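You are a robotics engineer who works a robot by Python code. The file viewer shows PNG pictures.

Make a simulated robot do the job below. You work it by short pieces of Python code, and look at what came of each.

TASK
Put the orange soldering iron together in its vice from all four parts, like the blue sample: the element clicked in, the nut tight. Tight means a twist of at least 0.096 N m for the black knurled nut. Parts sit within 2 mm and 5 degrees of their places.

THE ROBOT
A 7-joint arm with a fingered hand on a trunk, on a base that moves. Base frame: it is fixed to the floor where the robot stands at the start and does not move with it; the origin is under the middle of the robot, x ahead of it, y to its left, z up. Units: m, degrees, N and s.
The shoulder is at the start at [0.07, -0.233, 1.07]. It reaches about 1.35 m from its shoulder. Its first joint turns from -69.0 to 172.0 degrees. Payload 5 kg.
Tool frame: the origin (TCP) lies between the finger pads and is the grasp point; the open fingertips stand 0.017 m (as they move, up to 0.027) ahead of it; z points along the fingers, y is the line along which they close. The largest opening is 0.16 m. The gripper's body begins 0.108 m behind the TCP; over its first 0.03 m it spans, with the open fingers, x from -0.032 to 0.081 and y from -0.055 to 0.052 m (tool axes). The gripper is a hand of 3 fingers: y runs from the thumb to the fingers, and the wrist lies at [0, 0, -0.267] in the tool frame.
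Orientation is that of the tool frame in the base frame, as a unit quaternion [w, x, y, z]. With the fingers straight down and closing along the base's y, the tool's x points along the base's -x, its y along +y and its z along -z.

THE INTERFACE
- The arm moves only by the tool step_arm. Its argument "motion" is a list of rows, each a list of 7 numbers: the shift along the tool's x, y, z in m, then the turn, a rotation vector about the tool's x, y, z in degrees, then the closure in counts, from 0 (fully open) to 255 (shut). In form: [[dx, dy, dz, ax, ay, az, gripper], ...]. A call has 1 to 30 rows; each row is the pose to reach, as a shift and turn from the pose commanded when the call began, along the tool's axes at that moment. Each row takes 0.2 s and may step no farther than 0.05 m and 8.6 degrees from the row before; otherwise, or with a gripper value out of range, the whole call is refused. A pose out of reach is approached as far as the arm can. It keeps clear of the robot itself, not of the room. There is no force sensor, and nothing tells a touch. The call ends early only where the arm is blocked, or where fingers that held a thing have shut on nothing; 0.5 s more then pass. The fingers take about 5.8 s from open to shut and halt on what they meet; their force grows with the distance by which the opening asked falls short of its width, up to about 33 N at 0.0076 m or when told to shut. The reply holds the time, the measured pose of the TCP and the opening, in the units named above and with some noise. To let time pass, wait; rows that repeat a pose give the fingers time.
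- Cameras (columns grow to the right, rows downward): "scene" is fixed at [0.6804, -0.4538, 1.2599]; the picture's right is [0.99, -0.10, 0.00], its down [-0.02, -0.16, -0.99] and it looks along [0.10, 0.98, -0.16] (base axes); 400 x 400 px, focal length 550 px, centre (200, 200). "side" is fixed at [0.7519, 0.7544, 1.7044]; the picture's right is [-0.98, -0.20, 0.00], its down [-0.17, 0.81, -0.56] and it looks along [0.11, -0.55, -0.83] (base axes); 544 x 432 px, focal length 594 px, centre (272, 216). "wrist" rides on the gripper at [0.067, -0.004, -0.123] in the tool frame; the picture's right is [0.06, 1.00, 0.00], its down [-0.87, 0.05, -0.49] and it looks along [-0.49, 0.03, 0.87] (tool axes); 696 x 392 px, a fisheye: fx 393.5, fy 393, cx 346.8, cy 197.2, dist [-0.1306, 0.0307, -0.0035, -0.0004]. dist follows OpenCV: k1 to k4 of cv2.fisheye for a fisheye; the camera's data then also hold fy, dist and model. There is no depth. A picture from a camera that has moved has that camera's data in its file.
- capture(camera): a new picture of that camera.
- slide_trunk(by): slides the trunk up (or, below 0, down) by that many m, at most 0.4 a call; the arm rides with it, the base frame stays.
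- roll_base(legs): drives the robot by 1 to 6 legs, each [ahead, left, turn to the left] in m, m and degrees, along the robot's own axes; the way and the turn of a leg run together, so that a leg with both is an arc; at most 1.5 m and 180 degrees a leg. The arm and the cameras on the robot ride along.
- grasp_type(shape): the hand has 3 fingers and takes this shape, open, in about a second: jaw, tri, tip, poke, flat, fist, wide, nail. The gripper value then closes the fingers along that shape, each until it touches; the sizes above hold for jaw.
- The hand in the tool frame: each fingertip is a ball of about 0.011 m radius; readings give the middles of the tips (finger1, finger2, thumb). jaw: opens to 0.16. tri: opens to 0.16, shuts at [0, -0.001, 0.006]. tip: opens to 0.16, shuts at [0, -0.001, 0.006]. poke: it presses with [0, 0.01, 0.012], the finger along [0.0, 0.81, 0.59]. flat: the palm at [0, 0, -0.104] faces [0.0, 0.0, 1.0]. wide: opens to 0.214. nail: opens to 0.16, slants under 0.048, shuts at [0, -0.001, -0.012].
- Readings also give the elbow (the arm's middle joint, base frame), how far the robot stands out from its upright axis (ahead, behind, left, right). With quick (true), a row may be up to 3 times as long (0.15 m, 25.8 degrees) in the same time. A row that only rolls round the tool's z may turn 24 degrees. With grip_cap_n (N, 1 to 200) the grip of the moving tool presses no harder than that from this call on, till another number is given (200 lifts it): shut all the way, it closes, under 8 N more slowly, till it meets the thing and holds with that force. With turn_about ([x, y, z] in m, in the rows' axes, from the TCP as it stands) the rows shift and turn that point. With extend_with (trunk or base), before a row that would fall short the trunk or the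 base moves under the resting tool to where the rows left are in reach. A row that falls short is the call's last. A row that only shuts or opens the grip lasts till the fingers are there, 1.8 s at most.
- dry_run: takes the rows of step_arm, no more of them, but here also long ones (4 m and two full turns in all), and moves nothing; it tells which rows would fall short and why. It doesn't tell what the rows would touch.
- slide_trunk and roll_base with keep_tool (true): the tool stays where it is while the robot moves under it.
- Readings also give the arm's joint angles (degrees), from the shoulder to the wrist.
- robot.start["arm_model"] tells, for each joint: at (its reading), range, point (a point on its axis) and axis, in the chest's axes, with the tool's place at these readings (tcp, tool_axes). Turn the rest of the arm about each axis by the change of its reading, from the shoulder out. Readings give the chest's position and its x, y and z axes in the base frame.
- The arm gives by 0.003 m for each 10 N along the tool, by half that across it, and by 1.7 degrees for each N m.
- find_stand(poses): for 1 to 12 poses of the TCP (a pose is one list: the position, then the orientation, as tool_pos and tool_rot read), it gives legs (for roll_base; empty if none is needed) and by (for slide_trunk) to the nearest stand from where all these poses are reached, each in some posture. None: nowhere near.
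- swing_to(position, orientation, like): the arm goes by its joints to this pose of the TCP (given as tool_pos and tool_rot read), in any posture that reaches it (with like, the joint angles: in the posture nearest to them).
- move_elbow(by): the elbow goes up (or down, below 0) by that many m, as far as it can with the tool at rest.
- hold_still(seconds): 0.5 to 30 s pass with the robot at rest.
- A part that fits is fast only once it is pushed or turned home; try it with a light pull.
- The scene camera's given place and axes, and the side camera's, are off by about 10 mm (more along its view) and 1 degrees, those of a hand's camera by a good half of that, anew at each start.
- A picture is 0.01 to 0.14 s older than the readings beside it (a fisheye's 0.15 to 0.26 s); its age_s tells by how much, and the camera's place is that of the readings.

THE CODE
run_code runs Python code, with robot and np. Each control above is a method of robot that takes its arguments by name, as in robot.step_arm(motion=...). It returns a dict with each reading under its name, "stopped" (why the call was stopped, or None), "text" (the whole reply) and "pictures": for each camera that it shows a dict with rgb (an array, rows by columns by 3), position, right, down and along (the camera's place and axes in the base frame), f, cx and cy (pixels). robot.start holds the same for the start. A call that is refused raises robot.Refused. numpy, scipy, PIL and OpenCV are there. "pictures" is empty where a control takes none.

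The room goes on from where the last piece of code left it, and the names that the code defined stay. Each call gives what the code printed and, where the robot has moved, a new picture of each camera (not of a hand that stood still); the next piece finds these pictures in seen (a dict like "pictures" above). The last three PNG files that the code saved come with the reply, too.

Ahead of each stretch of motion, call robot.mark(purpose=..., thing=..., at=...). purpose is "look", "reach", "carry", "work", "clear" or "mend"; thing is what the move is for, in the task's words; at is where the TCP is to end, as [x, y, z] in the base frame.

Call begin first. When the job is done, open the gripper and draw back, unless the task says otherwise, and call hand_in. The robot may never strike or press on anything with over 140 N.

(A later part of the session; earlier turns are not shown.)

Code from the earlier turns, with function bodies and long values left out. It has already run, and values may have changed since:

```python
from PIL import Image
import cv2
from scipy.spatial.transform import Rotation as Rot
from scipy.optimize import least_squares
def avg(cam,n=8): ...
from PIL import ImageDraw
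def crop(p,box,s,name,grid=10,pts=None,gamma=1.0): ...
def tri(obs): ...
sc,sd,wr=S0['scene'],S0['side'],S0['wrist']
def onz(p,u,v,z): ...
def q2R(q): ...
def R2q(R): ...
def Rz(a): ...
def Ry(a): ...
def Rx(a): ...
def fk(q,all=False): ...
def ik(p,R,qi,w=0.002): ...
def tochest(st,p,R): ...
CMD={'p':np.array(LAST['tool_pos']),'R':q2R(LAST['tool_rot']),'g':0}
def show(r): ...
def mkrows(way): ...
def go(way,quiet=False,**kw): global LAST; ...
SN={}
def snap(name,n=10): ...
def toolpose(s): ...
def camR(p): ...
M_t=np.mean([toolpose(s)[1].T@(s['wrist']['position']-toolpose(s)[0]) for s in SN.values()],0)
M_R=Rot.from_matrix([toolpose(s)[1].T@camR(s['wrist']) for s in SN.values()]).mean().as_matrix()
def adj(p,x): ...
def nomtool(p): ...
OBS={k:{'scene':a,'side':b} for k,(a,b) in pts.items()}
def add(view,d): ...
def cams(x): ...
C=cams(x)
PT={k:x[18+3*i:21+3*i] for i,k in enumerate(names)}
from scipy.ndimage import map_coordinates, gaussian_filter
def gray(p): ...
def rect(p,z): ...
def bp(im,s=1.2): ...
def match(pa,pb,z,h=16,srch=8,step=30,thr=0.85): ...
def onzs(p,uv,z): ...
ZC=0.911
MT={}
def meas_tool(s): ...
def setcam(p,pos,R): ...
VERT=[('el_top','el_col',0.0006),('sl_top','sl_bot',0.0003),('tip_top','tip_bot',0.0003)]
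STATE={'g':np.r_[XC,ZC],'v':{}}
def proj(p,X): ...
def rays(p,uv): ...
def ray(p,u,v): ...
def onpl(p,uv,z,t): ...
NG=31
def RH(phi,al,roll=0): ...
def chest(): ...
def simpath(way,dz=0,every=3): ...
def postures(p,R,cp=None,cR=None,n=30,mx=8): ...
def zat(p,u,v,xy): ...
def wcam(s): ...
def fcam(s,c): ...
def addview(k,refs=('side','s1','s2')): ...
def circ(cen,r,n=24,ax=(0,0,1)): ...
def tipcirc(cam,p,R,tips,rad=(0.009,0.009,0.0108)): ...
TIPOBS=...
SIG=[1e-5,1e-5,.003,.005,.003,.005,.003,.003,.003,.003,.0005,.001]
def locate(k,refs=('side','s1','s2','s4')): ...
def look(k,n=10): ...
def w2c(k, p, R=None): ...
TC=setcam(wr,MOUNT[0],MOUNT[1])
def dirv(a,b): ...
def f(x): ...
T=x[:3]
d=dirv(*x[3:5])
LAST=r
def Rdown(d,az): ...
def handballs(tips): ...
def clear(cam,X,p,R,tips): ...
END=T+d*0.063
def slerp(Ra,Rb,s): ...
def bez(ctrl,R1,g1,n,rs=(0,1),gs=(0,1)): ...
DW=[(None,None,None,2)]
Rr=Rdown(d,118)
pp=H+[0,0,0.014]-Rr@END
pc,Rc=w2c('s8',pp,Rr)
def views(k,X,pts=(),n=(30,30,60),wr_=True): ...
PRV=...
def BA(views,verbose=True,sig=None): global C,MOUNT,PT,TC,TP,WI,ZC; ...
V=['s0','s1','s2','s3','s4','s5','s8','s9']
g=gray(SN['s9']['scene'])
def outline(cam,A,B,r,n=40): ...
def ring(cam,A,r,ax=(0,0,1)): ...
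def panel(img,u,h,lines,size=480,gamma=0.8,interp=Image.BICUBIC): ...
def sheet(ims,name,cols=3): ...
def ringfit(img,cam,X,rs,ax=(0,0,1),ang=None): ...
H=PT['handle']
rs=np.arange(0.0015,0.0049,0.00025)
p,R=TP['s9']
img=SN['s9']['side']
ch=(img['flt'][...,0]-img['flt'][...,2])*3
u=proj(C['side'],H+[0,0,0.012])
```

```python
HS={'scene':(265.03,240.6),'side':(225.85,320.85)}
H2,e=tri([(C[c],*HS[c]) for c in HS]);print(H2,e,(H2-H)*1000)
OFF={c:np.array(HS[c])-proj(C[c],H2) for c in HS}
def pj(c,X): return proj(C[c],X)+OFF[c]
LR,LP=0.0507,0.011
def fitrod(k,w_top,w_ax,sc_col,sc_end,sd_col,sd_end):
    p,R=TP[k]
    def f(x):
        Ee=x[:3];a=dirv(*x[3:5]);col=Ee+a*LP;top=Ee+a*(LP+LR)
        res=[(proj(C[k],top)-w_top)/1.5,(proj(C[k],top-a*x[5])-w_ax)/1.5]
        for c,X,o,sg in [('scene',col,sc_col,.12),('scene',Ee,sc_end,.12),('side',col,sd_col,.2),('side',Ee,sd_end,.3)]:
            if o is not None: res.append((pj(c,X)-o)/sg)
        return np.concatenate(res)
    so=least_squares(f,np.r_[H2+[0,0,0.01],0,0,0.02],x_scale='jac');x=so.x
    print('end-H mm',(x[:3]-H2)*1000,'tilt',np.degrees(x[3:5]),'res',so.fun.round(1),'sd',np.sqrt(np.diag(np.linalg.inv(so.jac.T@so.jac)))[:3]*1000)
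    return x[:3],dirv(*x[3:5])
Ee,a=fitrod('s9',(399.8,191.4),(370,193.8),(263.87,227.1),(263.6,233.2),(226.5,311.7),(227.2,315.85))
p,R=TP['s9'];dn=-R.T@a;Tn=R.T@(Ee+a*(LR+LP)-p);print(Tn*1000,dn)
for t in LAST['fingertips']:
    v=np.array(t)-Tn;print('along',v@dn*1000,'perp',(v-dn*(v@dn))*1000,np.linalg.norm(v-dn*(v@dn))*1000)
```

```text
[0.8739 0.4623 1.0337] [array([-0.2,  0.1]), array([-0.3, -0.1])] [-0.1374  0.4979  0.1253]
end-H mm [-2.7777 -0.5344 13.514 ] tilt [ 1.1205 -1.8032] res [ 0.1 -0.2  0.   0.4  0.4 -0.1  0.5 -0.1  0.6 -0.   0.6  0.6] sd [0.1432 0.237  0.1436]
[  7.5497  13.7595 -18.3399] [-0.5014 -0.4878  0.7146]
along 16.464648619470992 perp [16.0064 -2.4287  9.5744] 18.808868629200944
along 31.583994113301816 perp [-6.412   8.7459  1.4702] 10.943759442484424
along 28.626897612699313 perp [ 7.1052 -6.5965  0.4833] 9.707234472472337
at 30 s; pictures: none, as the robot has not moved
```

```python
def align(a):
    v=np.cross(a,[0,0,1.]);return Rot.from_rotvec(v/np.linalg.norm(v)*np.arcsin(np.linalg.norm(v))).as_matrix()
def place(k,Ee,a,goal):
    p,R=TP[k];Q=np.eye(3) if a is None else align(a)
    return w2c(k,np.array(goal)+Q@(p-Ee),Q@R)
pc,Rc=place('s9',Ee,a,H2+[0,0,0.003])
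robot.mark(purpose='carry',thing='element',at=pc.tolist())
r=go([(pc,Rc,None,4)]+DW)
p,R=look('s10')
def rodsheet(k,Tn,dn):
    p,R=TP[k];s=SN[k];A=p+R@Tn;B=p+R@(Tn+dn*LR);D=p+R@(Tn+dn*(LR+LP));ims=[]
    print('pred end-H',(D-H2)*1000,'scene',pj('scene',B),pj('scene',D),'side',pj('side',B),pj('side',D),'wrist',proj(C[k],A))
    for L in (0,1):
        for c in('scene','side'):
            ims.append(panel(s[c],pj(c,H2+[0,0,0.008]),10,[outline(C[c],A,B,0.0018)+OFF[c],outline(C[c],B,D,0.0031)+OFF[c],ring(C[c],H2,0.0035)+OFF[c]] if L else []))
        ims.append(panel(s['wrist'],(385,192),28,[outline(C[k],A,B,0.0018)] if L else []))
    sheet(ims,'a.png')
    g=gray(s['scene']);print('   ',np.arange(258,272))
    for y in range(226,245): print(y,g[y,258:272].round().astype(int))
rodsheet('s10',Tn,dn)
```

```text
t 31.5 stop None pos [0.8706, 0.461, 1.0742] err mm [ 1.1  0.8 -0.9] roterr [ 0.1   0.23 -0.02] w 0.0
  tips [[0.0153, 0.0033, 0.003], [-0.0147, 0.0071, 0.0057], [0.0003, -0.0068, 0.0026]] q [92.2, 27.5, -108.2, 116.4, -30.9, 6.0, 120.7] elbow [1.0334, -0.1692, 1.4569] chest [0.3582, 0.1265, 1.4526]
s10 n 257 med px 0.043 tool [0.8699 0.4615 1.0751] vis-read mm [-0.58 -0.48  1.28] [ 0.02 -0.04  0.06] vis-cmd [ 0.37  1.36 -0.06] [0.1  0.23 0.11]
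pred end-H [ 1.0262 -0.4506  3.295 ] scene [265.8001 232.7021] [265.6883 238.8184] side [224.2435 315.2177] [224.9263 319.195 ] wrist [399.9302 191.0404]
    [258 259 260 261 262 263 264 265 266 267 268 269 270 271]
226 [66 70 74 72 65 75 84 81 75 46 32 33 37 41]
227 [113  77  63  69 103 133  88  66  46  30  64  60  35  31]
228 [176 160 100 112 177 181 126 137 101  93 146 134  82  45]
229 [174 177 174 174 179 176 121 138 152 173 179 178 165 117]
230 [170 171 173 173 172 172 117 129 153 171 170 171 173 171]
231 [168 170 170 169 172 172 124 137 159 170 168 167 168 167]
232 [168 171 170 170 175 172 126 145 158 173 170 167 166 165]
233 [168 171 170 171 173 144  86  85 101 159 169 168 166 165]
234 [169 170 170 171 173 126  68  63  91 163 170 168 165 165]
235 [168 170 169 172 174 127  76  70  94 165 170 169 165 165]
236 [166 170 170 172 175 128  79  72  91 165 170 168 165 165]
237 [168 170 170 171 173 126  79  72  92 175 171 167 164 165]
238 [168 169 169 172 174 133  83  73 102 176 172 168 165 165]
239 [167 169 170 172 176 154  94  82 141 175 173 168 165 165]
240 [166 169 169 162 137  97  55  53  84 116 168 169 165 165]
241 [165 167 169 158  99 109 111 115 119 107 161 169 166 166]
242 [164 167 169 159  92 113 121 125 125 106 159 169 165 165]
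243 [164 167 171 159  91 108 116 120 120 104 161 170 165 164]
244 [165 167 169 148  89 108 117 121 121 105 158 169 169 167]
at 32 s; pictures: scene, wrist, side, a.png
```

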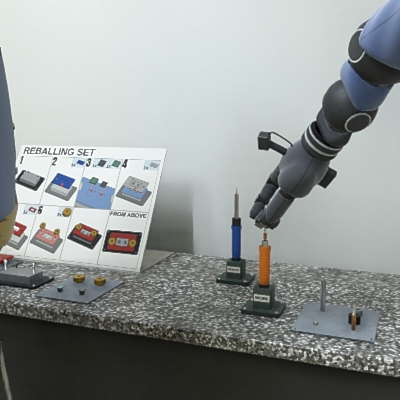

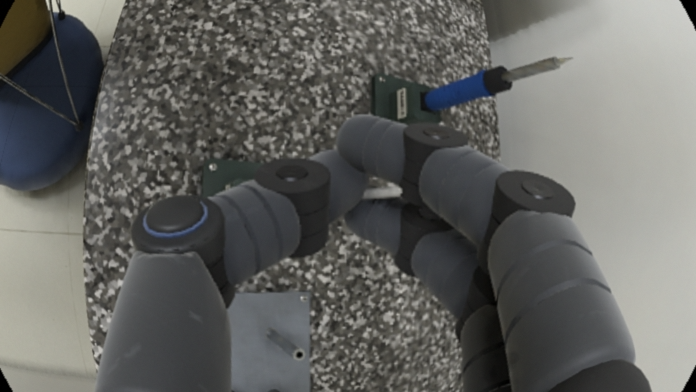

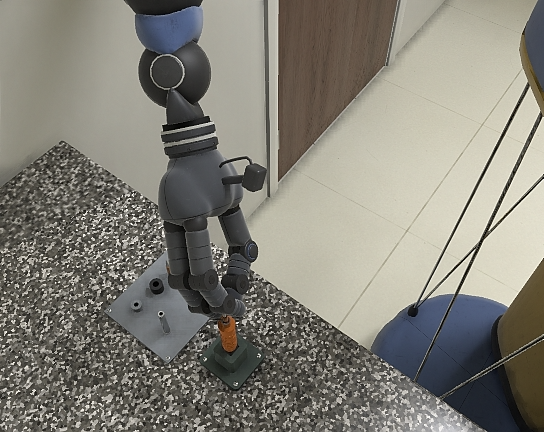

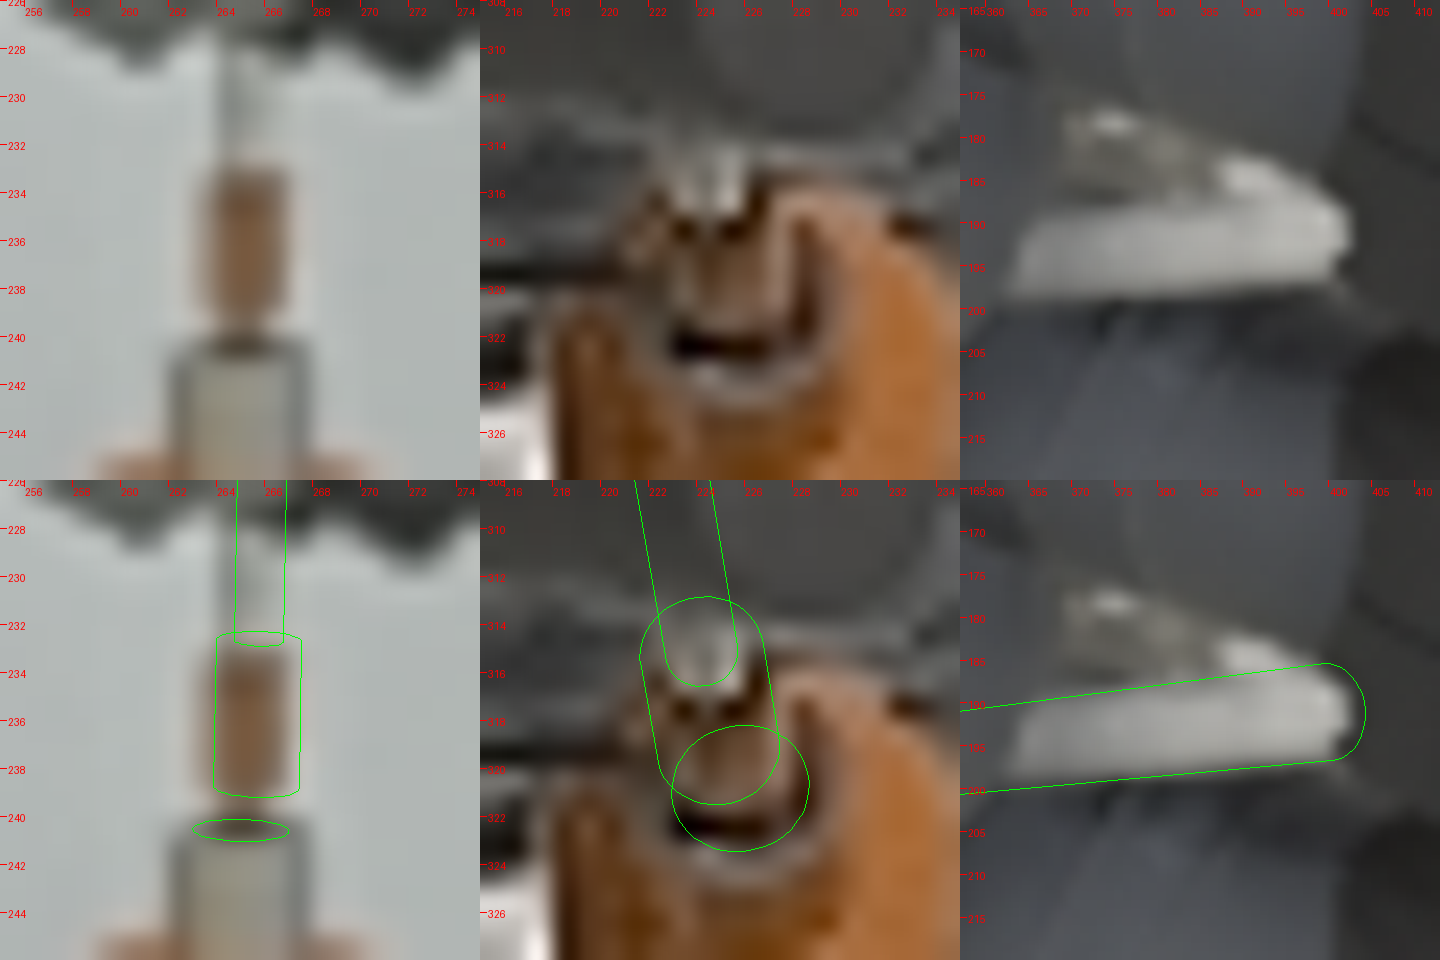

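```python
Ee,a=fitrod('s10',(398.3,191.7),(370,193.9),(265.22,233.3),(265.13,239.4),(224.45,315.7),(225.3,319.55))
p,R=TP['s10'];dn=-R.T@a;Tn=R.T@(Ee+a*(LR+LP)-p);print(Tn*1000,dn)
```

```text
end-H mm [ 0.2107 -0.3025  2.2701] tilt [ 0.9429 -0.1064] res [ 0.1 -0.1  0.   0.1  1.6 -0.3  0.6 -0.2  1.7  0.5  1.   0.8] sd [0.1442 0.2383 0.1444]
[  6.9134  13.4394 -17.5588] [-0.4879 -0.4942  0.7196]
at 32 s; pictures: none, as the robot has not moved
```

```python
c0=CMD['p'].copy()
robot.mark(purpose='carry',thing='element',at=(c0+[0,0,-0.008]).tolist())
r=go([(c0+[-0.0002,0.0003,-0.001],None,None,1),(c0+[-0.0002,0.0003,-0.0075],None,None,4)]+DW)
p,R=look('s11');rodsheet('s11',Tn,dn)
```

```text
t 33.0 stop None pos [0.87, 0.4623, 1.0679] err mm [0.7 1.8 0.3] roterr [ 0.1   0.23 -0.02] w 0.0
  tips [[0.0153, 0.0033, 0.003], [-0.0147, 0.0071, 0.0057], [0.0003, -0.0068, 0.0026]] q [91.6, 27.2, -108.4, 116.1, -30.8, 5.6, 120.3] elbow [1.0391, -0.1661, 1.4535] chest [0.3582, 0.1264, 1.4526]
s11 n 242 med px 0.045 tool [0.8689 0.4622 1.0671] vis-read mm [-0.74 -0.09 -1.14] [-0.02 -0.03  0.06] vis-cmd [-0.4   1.73 -0.53] [0.06 0.2  0.09]
pred end-H [-0.7351  0.3274 -5.703 ] scene [264.73   237.6271] [264.5273 243.7239] side [225.9132 319.292 ] [226.7039 323.1992] wrist [398.4478 191.5505]
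    [258 259 260 261 262 263 264 265 266 267 268 269 270 271]
226 [38 39 36 33 33 31 32 32 36 40 39 49 53 53]
227 [36 46 52 44 35 28 29 33 32 34 35 49 74 62]
228 [55 42 53 65 60 42 32 32 32 34 32 35 44 46]
229 [60 56 46 54 76 71 54 44 35 34 32 34 37 43]
230 [62 58 56 62 64 68 74 71 49 34 30 34 41 42]
231 [109  72  55 105 127 127  78  47  39  58  65  38  33  36]
232 [177 161 111 162 173 163 119  99 106 136 147  91  53  36]
233 [174 178 174 176 176 165 121 134 174 174 178 173 130  99]
234 [170 172 173 171 173 164 120 135 174 173 170 174 168 170]
235 [169 171 170 170 175 165 119 131 172 173 167 169 169 169]
236 [168 171 171 172 176 145 105 111 162 172 167 168 166 167]
237 [167 170 170 173 178  91  55  68 129 171 169 168 165 166]
238 [168 169 169 174 182  86  47  63 127 173 169 168 165 165]
239 [169 169 170 176 179  88  48  64 130 172 170 168 164 164]
240 [165 168 169 159 107  69  62  67 112 148 169 168 164 164]
241 [165 167 169 142  79 106 114 111 114 125 168 168 164 163]
242 [165 168 169 140  85 108 111 108 106 120 169 168 162 162]
243 [165 170 171 142  90 103 106 104 102 121 171 170 164 165]
244 [168 170 172 136 102 105 108 106 102 123 169 169 168 166]
at 33 s; pictures: scene, wrist, side, a.png
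```

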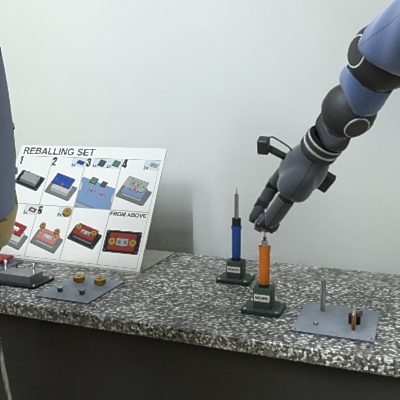

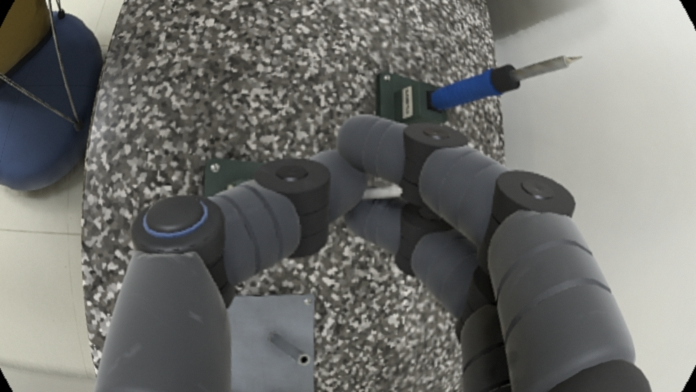

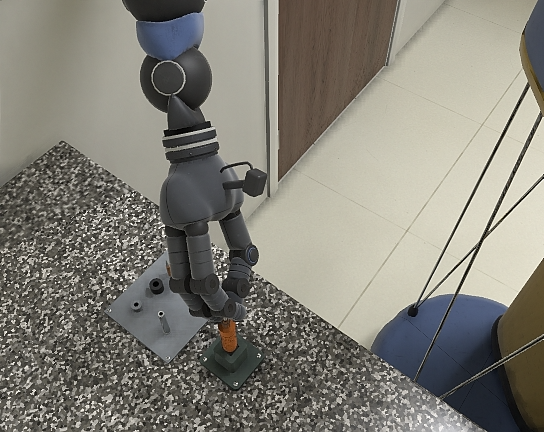

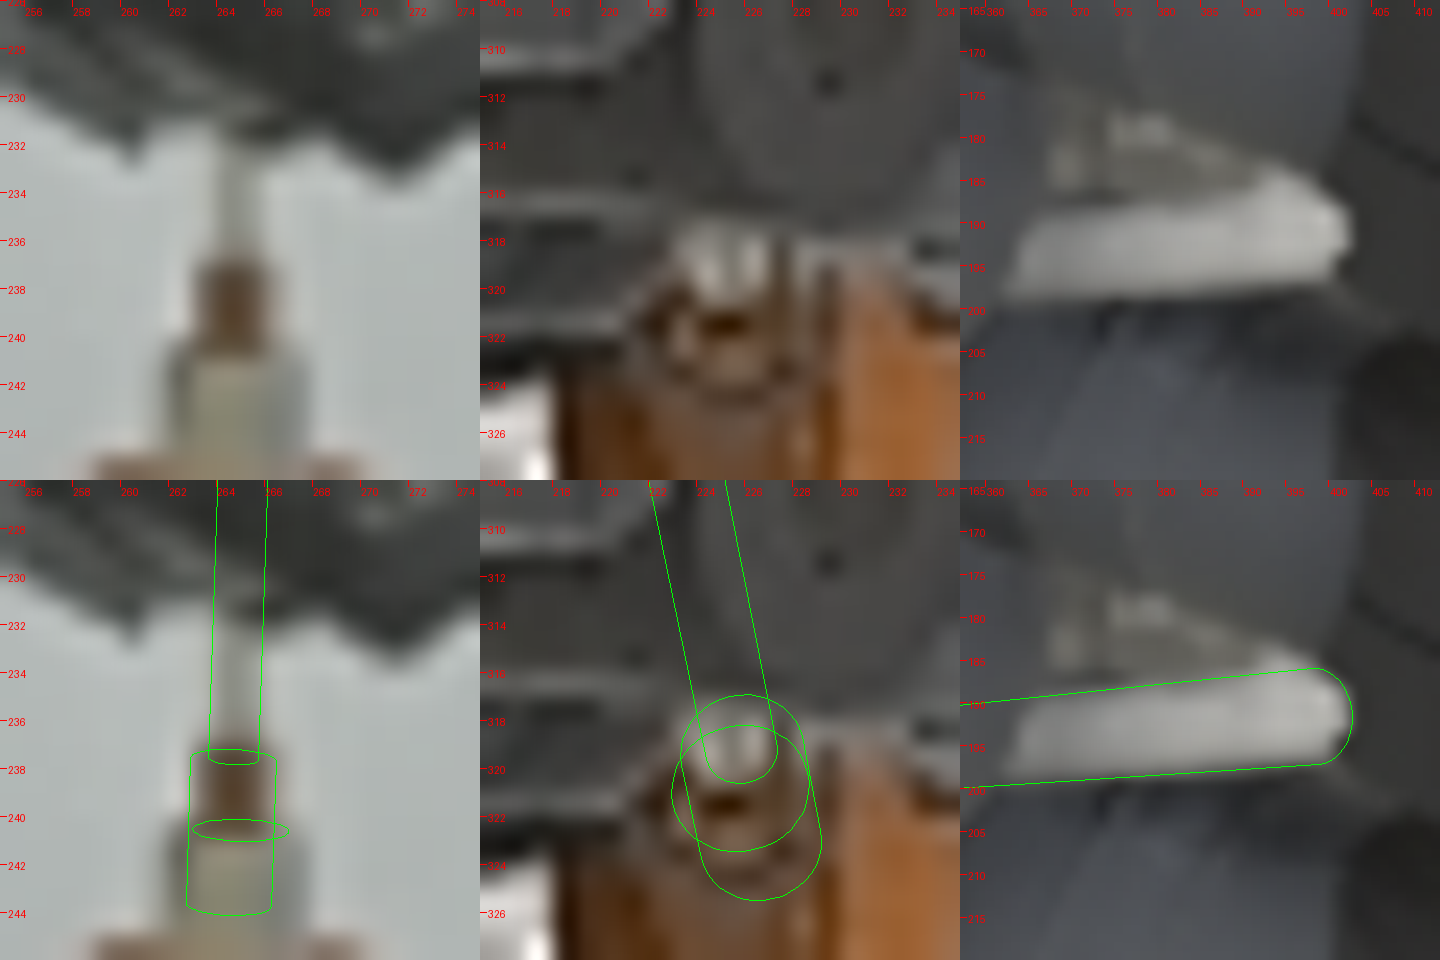

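```python
c0=CMD['p'].copy()
robot.mark(purpose='work',thing='element',at=(c0+[0,0,-0.006]).tolist())
r=go([(c0+[0.0003,-0.0001,-0.006],None,None,4)]+DW)
p,R=look('s12');rodsheet('s12',Tn,dn)
```

```text
t 34.4 stop None pos [0.8693, 0.4617, 1.0634] err mm [-0.3  1.3  1.8] roterr [ 0.1   0.23 -0.02] w 0.0
  tips [[0.0153, 0.0033, 0.003], [-0.0147, 0.0071, 0.0057], [0.0003, -0.0068, 0.0026]] q [91.2, 27.3, -108.5, 115.9, -30.7, 5.4, 119.8] elbow [1.0337, -0.1655, 1.4496] chest [0.3581, 0.1264, 1.4526]
s12 n 222 med px 0.043 tool [0.869  0.4623 1.0626] vis-read mm [-0.87  0.69 -0.42] [0.01 0.05 0.04] vis-cmd [-0.59  1.91  0.99] [0.06 0.19 0.08]
pred end-H [ -0.616    0.4131 -10.1782] scene [264.744  240.0977] [264.5426 246.1848] side [226.0712 320.9245] [226.8542 324.7926] wrist [398.4478 191.5505]
    [258 259 260 261 262 263 264 265 266 267 268 269 270 271]
226 [111  86  63  48  45  45  45  51  85  61  54  52  42  46]
227 [104  70  48  43  43  45  42  45  84  61  52  45  38  48]
228 [76 51 38 41 42 43 38 40 70 58 49 38 46 47]
229 [43 44 42 40 40 40 37 32 39 40 40 43 49 47]
230 [44 44 50 51 47 42 34 32 31 33 34 41 57 52]
231 [68 56 57 74 56 47 36 31 31 31 32 33 32 34]
232 [68 69 62 62 65 79 60 47 35 31 32 33 33 41]
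233 [69 66 69 70 75 80 81 81 52 34 30 32 36 41]
234 [130  79  61  86 138 152  99  59  39  38  53  32  31  35]
235 [176 160 116 142 182 184 108  97  98  99 130  89  55  29]
236 [172 179 174 175 179 180 105 111 168 176 184 177 136  84]
237 [169 173 172 172 177 179  98 104 169 176 176 176 176 174]
238 [169 172 168 170 178 180  97 100 165 177 172 170 170 170]
239 [167 169 169 172 174 152  78  80 136 173 173 169 165 165]
240 [165 167 169 170 140 108  61  57  76 122 163 169 166 165]
241 [164 167 168 170 114  92 103 113 114 121 162 170 166 164]
242 [162 165 168 164 110  90 100 109 114 118 161 168 164 164]
243 [163 167 170 162 109  87  95 103 109 117 163 170 163 162]
244 [164 168 169 149 110  89  95 103 109 118 162 169 165 166]
at 34 s; pictures: scene, wrist, side, a.png
```

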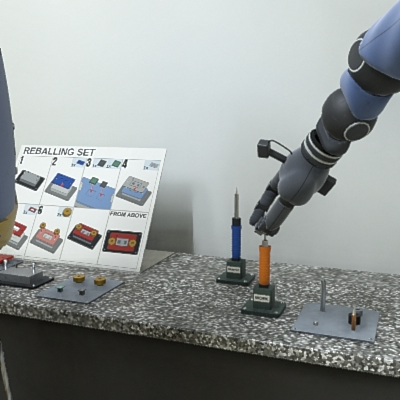

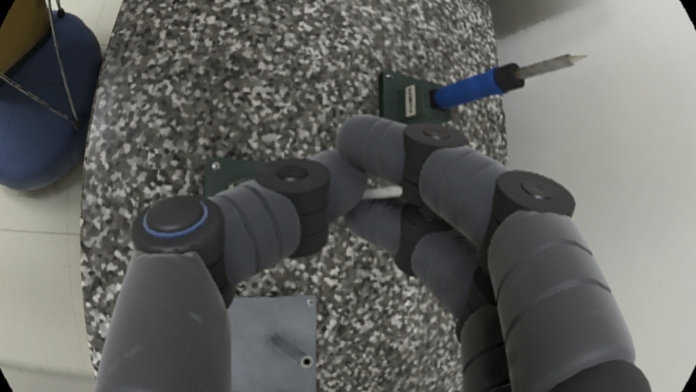

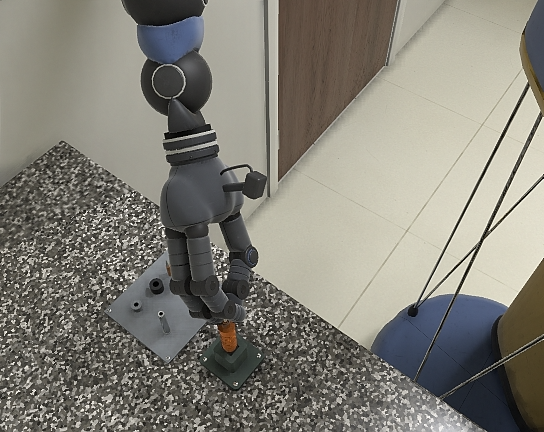

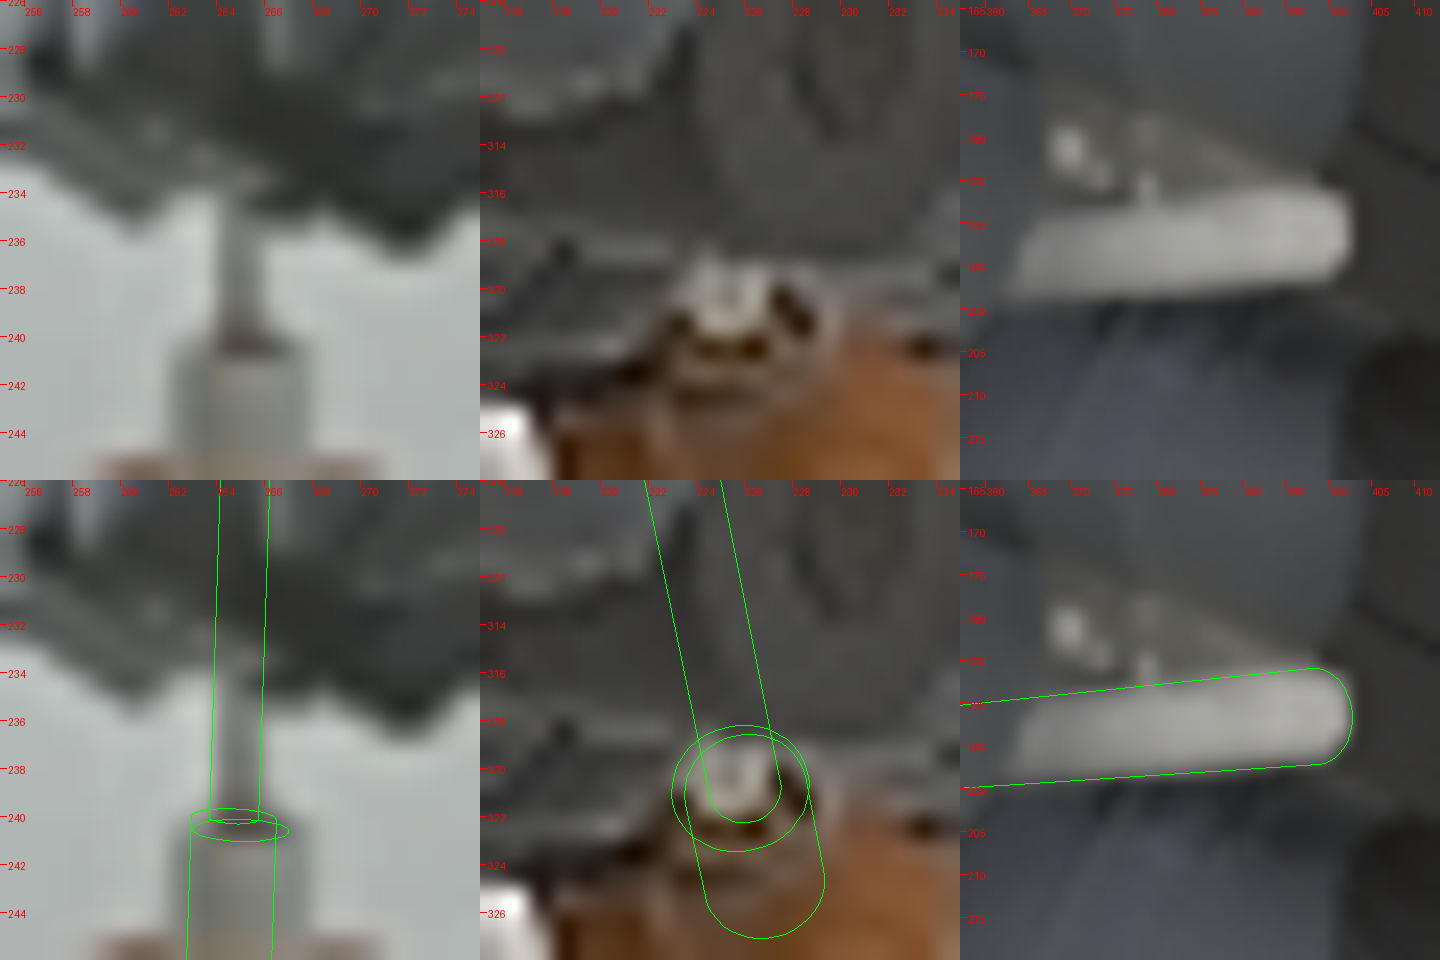

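```python
c0=CMD['p'].copy()
robot.mark(purpose='work',thing='element',at=(c0+[0,0,-0.004]).tolist())
r=go([(c0+[0.0001,0,-0.004],None,None,3)]+DW)
p,R=look('s13');rodsheet('s13',Tn,dn)
```

```text
t 35.5 stop None pos [0.871, 0.4613, 1.0625] err mm [1.3 0.9 4.9] roterr [0.22 0.08 0.03] w 0.0
  tips [[0.0153, 0.0033, 0.003], [-0.0147, 0.0071, 0.0057], [0.0003, -0.0068, 0.0026]] q [90.9, 27.3, -108.5, 115.7, -30.6, 5.3, 119.5] elbow [1.035, -0.1618, 1.4508] chest [0.3587, 0.1265, 1.4516]
s13 n 225 med px 0.046 tool [0.8696 0.4615 1.0606] vis-read mm [-0.79 -0.19 -1.37] [0.   0.   0.01] vis-cmd [-0.1   1.08  2.97] [0.23 0.1  0.08]
pred end-H [  0.0283  -0.3031 -12.188 ] scene [265.1614 241.3031] [264.9649 247.3856] side [225.8459 320.984 ] [226.6095 324.862 ] wrist [398.4478 191.5505]
    [258 259 260 261 262 263 264 265 266 267 268 269 270 271]
226 [87 98 84 62 50 47 46 48 71 61 58 57 54 43]
227 [105  90  66  52  46  46  45  47  75  61  56  54  46  42]
228 [102  78  52  44  44  45  44  43  76  61  53  49  38  47]
229 [82 53 37 39 42 43 40 41 68 60 51 37 45 47]
230 [47 42 41 38 39 40 39 37 38 43 42 40 50 48]
231 [51 48 57 49 42 34 35 32 31 34 35 44 67 62]
232 [68 57 56 68 65 46 36 31 32 33 33 35 44 42]
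233 [65 67 64 63 67 64 53 44 35 33 32 33 37 40]
234 [78 63 64 67 81 85 69 69 42 34 32 33 37 41]
235 [159 111  72  91 151 167 118  61  51  54  60  41  33  36]
236 [174 174 156 143 179 180 119  81 119 125 131 104  65  35]
237 [168 173 172 170 179 179 111  82 153 177 175 177 145  95]
238 [167 169 169 170 178 180 111  80 149 179 173 173 174 176]
239 [166 165 167 168 172 169 110  78 132 174 169 170 167 167]
240 [165 166 168 169 147 110  63  48  69  94 135 169 168 164]
241 [164 166 168 168 122  90  84  76  81  99 140 167 167 163]
242 [163 164 168 169 119  93  77  81  91 112 144 168 165 163]
243 [162 164 170 171 118  90  74  79  90 113 148 171 168 163]
244 [165 164 169 171 120  91  75  80  89 114 149 171 171 169]
at 36 s; pictures: scene, wrist, side, a.png
```

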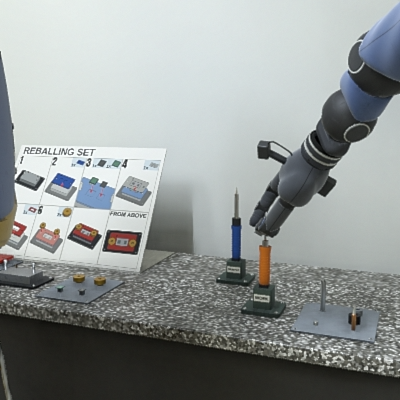

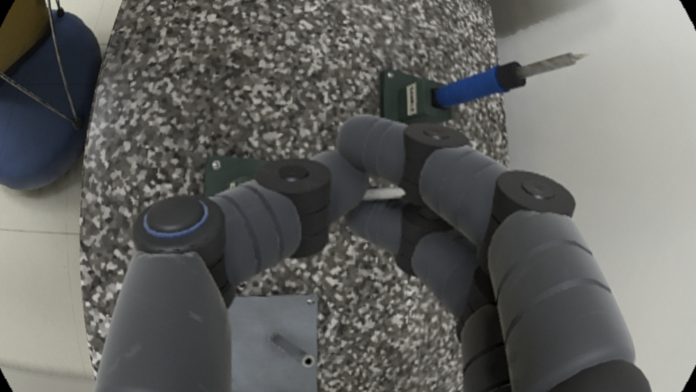

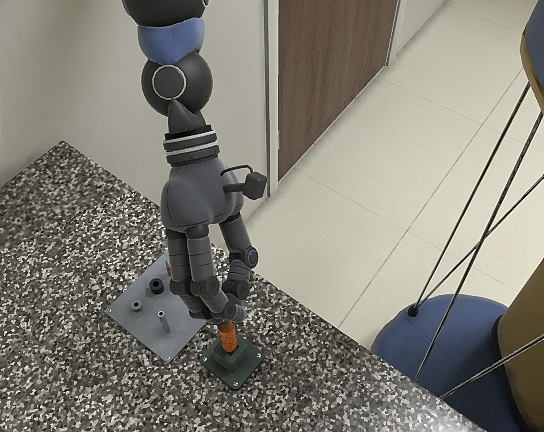

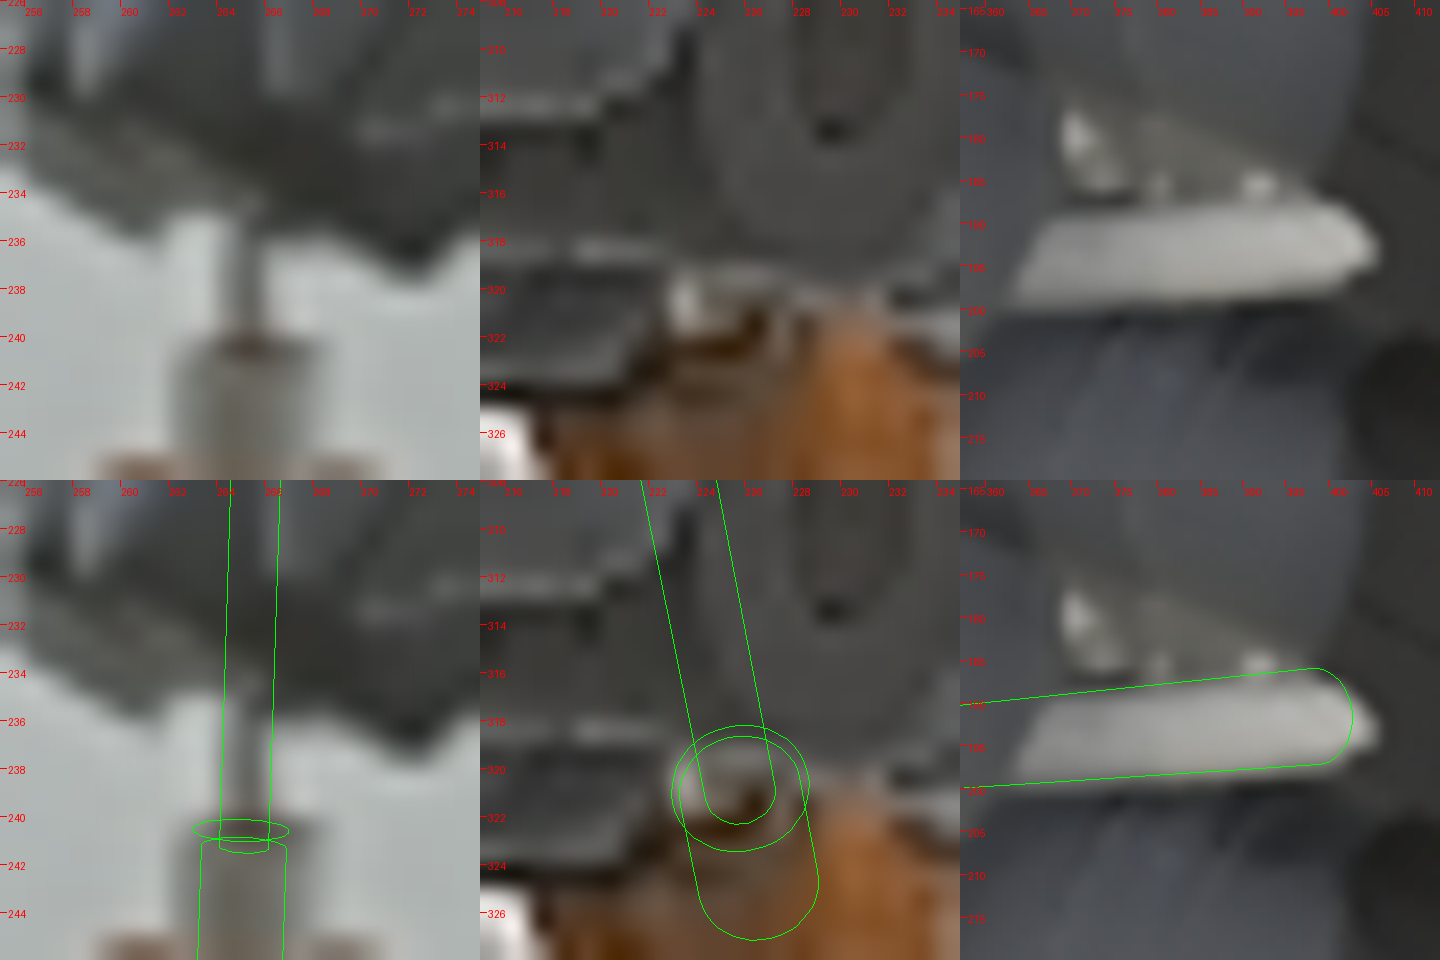

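```python
c0=CMD['p'].copy()
r=go([(c0+[-0.0003,0.0002,-0.002],None,None,2)]+DW)
p,R=look('s14');rodsheet('s14',Tn,dn)
```

```text
t 36.4 stop None pos [0.8699, 0.462, 1.0602] err mm [0.5 1.4 4.6] roterr [ 0.36  0.08 -0.02] w 0.0
  tips [[0.0153, 0.0033, 0.003], [-0.0147, 0.0071, 0.0057], [0.0003, -0.0068, 0.0026]] q [90.9, 27.3, -108.5, 115.7, -30.6, 5.3, 119.4] elbow [1.0341, -0.1658, 1.4483] chest [0.3585, 0.1264, 1.4515]
s14 n 225 med px 0.048 tool [0.8698 0.4619 1.0601] vis-read mm [ 0.41 -0.64 -0.38] [-0.09 -0.03  0.03] vis-cmd [0.36 1.34 4.47] [0.28 0.04 0.08]
pred end-H [  0.239    0.1895 -12.6884] scene [265.2138 241.5138] [265.0228 247.5909] side [225.6198 321.4861] [226.3749 325.3623] wrist [398.4478 191.5505]
    [258 259 260 261 262 263 264 265 266 267 268 269 270 271]
226 [75 79 91 72 55 51 49 54 87 66 60 59 56 46]
227 [121 107  76  55  49  49  48  53  85  63  57  58  52  43]
228 [92 82 54 44 47 48 47 48 81 64 55 52 40 47]
229 [75 56 41 42 44 46 44 43 70 62 52 40 41 48]
230 [50 42 39 40 41 42 37 41 42 51 46 39 50 50]
231 [47 44 47 44 41 37 33 36 33 36 37 53 69 65]
232 [68 56 56 55 56 48 34 33 33 32 34 38 45 42]
233 [66 66 59 53 73 69 51 40 35 34 34 34 34 36]
234 [83 66 64 64 72 74 79 63 41 33 32 29 36 40]
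235 [162  97  57  74 129 142 121  57  34  35  52  33  35  37]
236 [177 173 127 127 172 175 139  85  87  90 123  81  44  30]
237 [170 174 171 171 177 175 130  91 142 181 182 162 111  71]
238 [167 169 170 170 175 179 130  87 139 179 176 177 175 160]
239 [166 167 167 169 174 179 115  75 118 172 173 170 168 167]
240 [165 166 168 168 143 122  71  54  74 127 157 169 167 165]
241 [164 165 167 167 111  85  91  98 108 125 137 168 167 163]
242 [162 163 166 168 108  84  85  95 105 115 134 167 165 163]
243 [162 163 170 170 110  83  80  90  99 112 139 171 169 163]
244 [165 165 168 159 110  85  81  90 100 114 140 171 171 169]
at 36 s; pictures: scene, wrist, side, a.png
```

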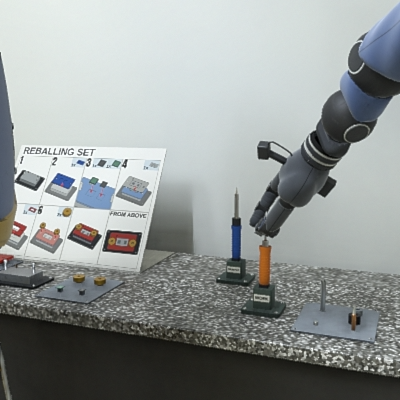

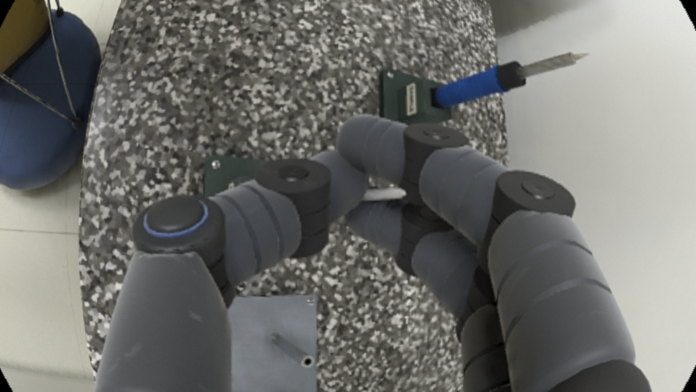

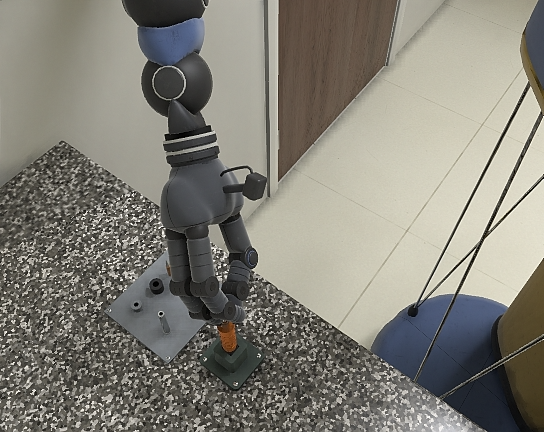

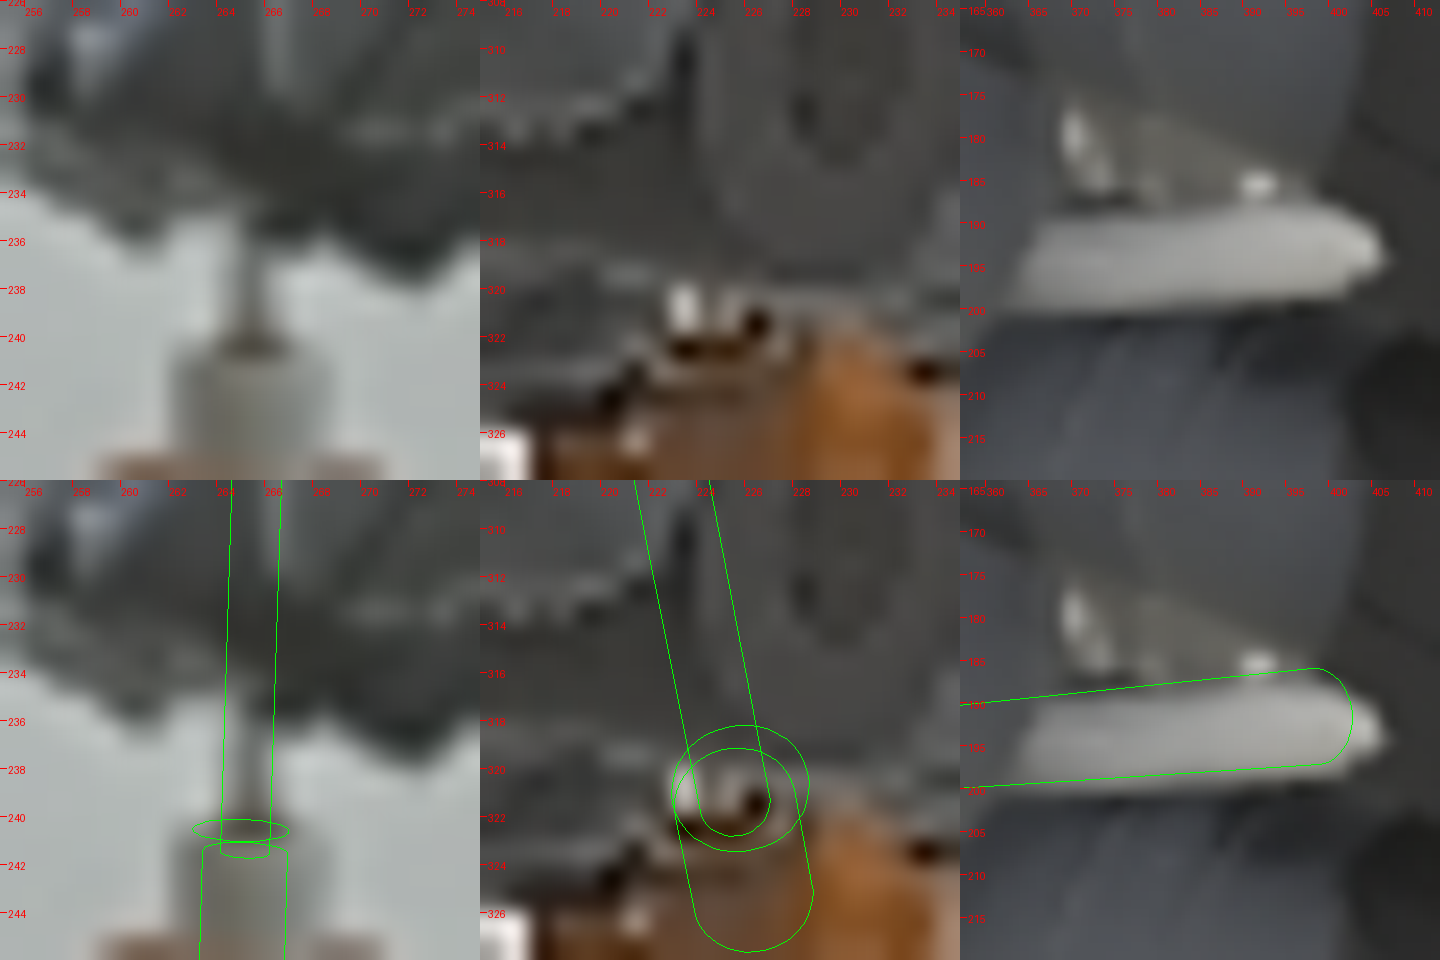

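```python
c0=CMD['p'].copy()
robot.mark(purpose='work',thing='element',at=(c0+[0,0,0.0093]).tolist())
r=go([(c0+[-0.0002,0,0.0093],None,None,4)]+DW)
p,R=look('s15');rodsheet('s15',Tn,dn)
```

```text
t 37.7 stop None pos [0.8702, 0.4613, 1.0641] err mm [ 1.   0.7 -0.8] roterr [0.01 0.11 0.08] w 0.0
  tips [[0.0153, 0.0016, 0.0043], [-0.0152, 0.0061, 0.0071], [-0.0004, -0.0073, 0.0038]] q [91.9, 27.2, -108.9, 116.2, -30.4, 5.6, 120.3] elbow [1.0323, -0.167, 1.4565] chest [0.3595, 0.1273, 1.45]
s15 n 226 med px 0.046 tool [0.8693 0.4622 1.0637] vis-read mm [-0.51  0.55 -0.78] [-0.04  0.03  0.01] vis-cmd [ 0.09  1.58 -1.19] [0.05 0.15 0.09]
pred end-H [-0.315   0.275  -9.0561] scene [264.9348 239.4895] [264.7372 245.5799] side [225.7975 320.383 ] [226.5799 324.2592] wrist [398.4478 191.5505]
    [258 259 260 261 262 263 264 265 266 267 268 269 270 271]
226 [75 57 45 45 47 47 40 52 80 58 48 38 47 48]
227 [58 50 45 44 46 44 39 37 51 51 39 45 50 47]
228 [48 54 52 49 47 43 37 35 36 38 44 57 66 61]
229 [49 64 73 68 48 38 34 34 35 34 37 51 55 45]
230 [66 59 67 67 66 57 42 35 34 33 33 37 42 45]
231 [74 72 62 59 69 82 67 52 39 35 34 37 43 45]
232 [72 70 69 73 75 84 56 73 52 43 36 37 41 42]
233 [103  66  71 123 150 183  90  49  45  61  73  55  36  31]
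234 [176 147 125 174 181 185 100  94 117 147 161 129  78  52]
235 [174 176 174 176 177 178  93 109 171 177 177 177 162 134]
236 [169 174 174 173 176 173  89 108 181 176 170 173 172 169]
237 [169 172 172 174 176 169  93 110 179 176 169 169 166 166]
238 [168 171 173 173 145 111  49  61 125 163 170 169 166 165]
239 [167 170 172 162  90  79  56  74  95 125 165 169 165 164]
240 [165 169 171 160  88 115 112 112 117 121 169 169 164 165]
241 [165 169 172 161  88 114 109 108 116 120 170 169 162 164]
242 [164 170 172 160  88 112 102 101 114 120 171 170 166 164]
243 [168 166 149 122  80 113 103 102 117 123 160 161 167 167]
244 [156 111  89  81  77 113 102 100 119 115  90  85 119 165]
at 38 s; pictures: scene, wrist, side, a.png
```

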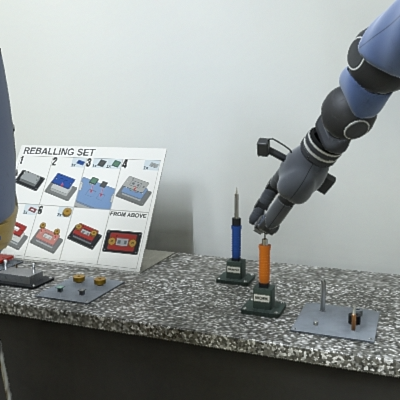

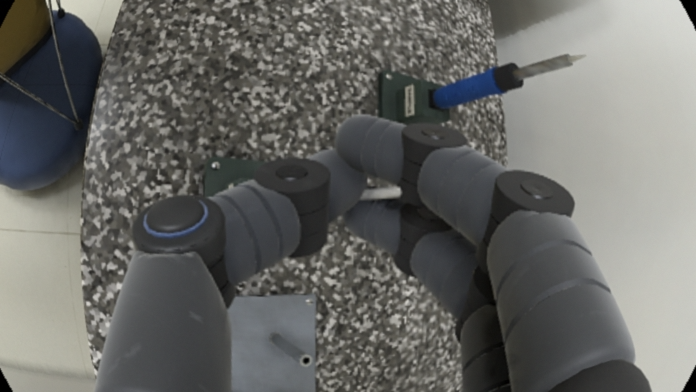

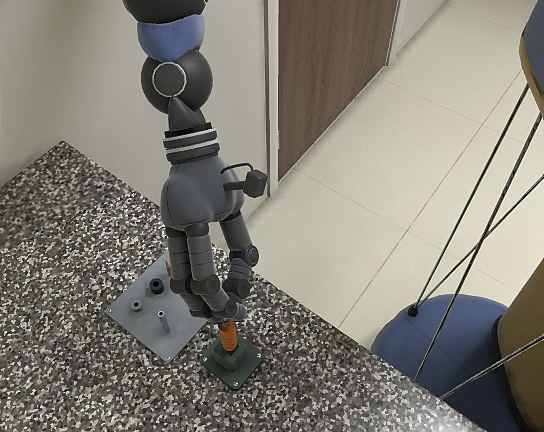

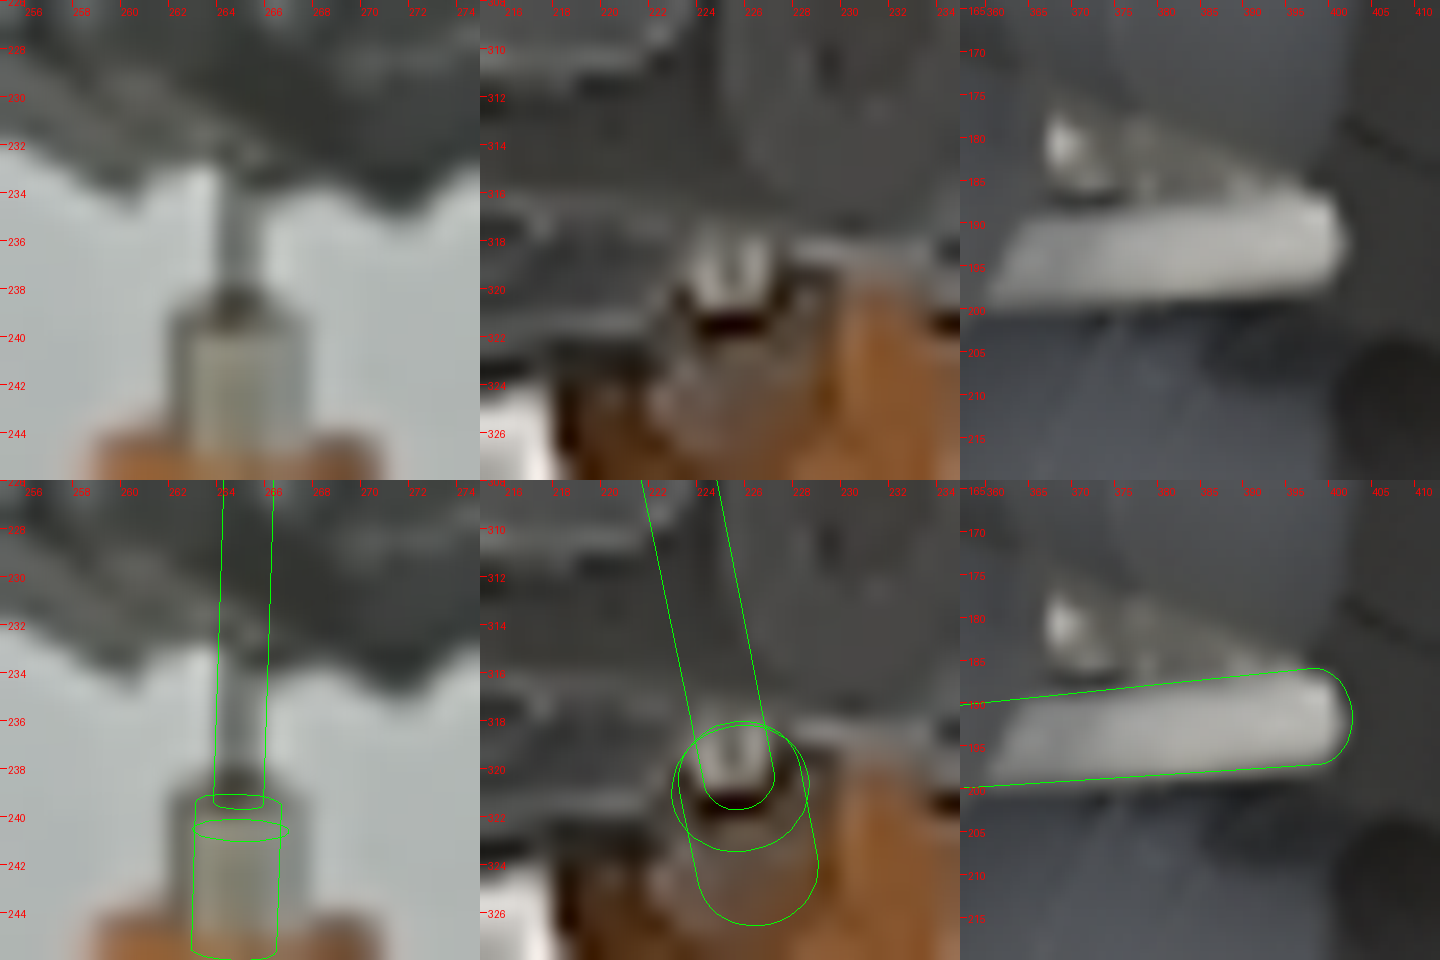

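```python
c0=CMD['p'].copy()
robot.mark(purpose='work',thing='element',at=(c0+[0,0,-0.005]).tolist())
r=go([(c0+[0.0001,0,-0.005],None,None,3),(None,None,None,1)])
robot.mark(purpose='clear',thing='element',at=(c0+[0,0,-0.002]).tolist())
r=go([(None,None,228,1),(c0+[0.0001,0,-0.001],None,None,1)]+DW)
p,R=look('s16');rodsheet('s16',Tn,dn)
```

```text
t 38.6 stop None pos [0.8709, 0.4617, 1.0616] err mm [1.6 1.1 1.7] roterr [0.11 0.09 0.05] w 0.0
  tips [[0.0153, 0.0016, 0.0043], [-0.0152, 0.0061, 0.0071], [-0.0004, -0.0073, 0.0038]] q [91.5, 27.2, -108.9, 115.9, -30.3, 5.5, 119.9] elbow [1.0358, -0.164, 1.4528] chest [0.359, 0.127, 1.4501]
t 40.5 stop None pos [0.8705, 0.4615, 1.0643] err mm [1.2 0.9 0.4] roterr [0.01 0.11 0.08] w 0.0181
  tips [[0.0149, 0.0188, 0.0065], [-0.0162, 0.0189, 0.0061], [-0.0002, -0.0208, 0.0049]] q [91.7, 27.2, -108.7, 116.0, -30.5, 5.7, 120.2] elbow [1.0339, -0.1656, 1.4544] chest [0.3594, 0.1273, 1.45]
s16 n 294 med px 0.043 tool [0.869  0.4622 1.0637] vis-read mm [-0.81  0.87 -0.79] [0.01 0.05 0.02] vis-cmd [-0.3   1.63 -0.29] [0.06 0.17 0.09]
pred end-H [-0.6123  0.3312 -9.1549] scene [264.7631 239.541 ] [264.5634 245.6306] side [226.0265 320.5018] [226.8082 324.3793] wrist [398.4478 191.5505]
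    [258 259 260 261 262 263 264 265 266 267 268 269 270 271]
226 [65 84 83 63 53 51 50 55 81 67 63 61 55 46]
227 [97 86 61 50 50 50 49 49 82 68 61 55 43 51]
228 [96 68 48 46 48 48 46 44 67 64 57 43 46 51]
229 [73 46 42 44 46 46 43 40 44 56 51 41 51 50]
230 [50 35 40 42 43 46 39 40 38 41 40 48 53 56]
231 [65 45 42 40 38 40 35 36 37 38 38 41 53 57]
232 [68 63 54 46 38 35 34 35 37 38 37 37 40 47]
233 [65 68 60 64 60 41 35 33 36 37 36 37 41 47]
234 [52 68 66 68 70 62 49 41 36 35 37 39 45 46]
235 [38 47 59 67 77 75 72 64 50 39 37 40 43 44]
236 [48 41 37 47 63 66 75 77 64 58 64 42 37 38]
237 [ 56  56  50  47  56  39  33  42  46 107 142  89  53  42]
238 [ 56  81  79  93 130  92  40  36 100 179 180 160 125 107]
239 [ 71 159 159 162 166 128  74  77 144 181 174 170 168 168]
240 [116 166 166 164 152 102  67  68 105 155 170 167 164 165]
241 [163 166 162 151  98  99  92  99 106 119 159 167 161 162]
242 [163 162 162 151  79  85  94 105 111 107 158 168 162 163]
243 [162 164 166 152  85  81  91 102 110 107 162 169 163 162]
244 [163 166 167 140  86  84  92 102 110 107 160 168 169 166]
at 41 s; pictures: scene, wrist, side, a.png
```

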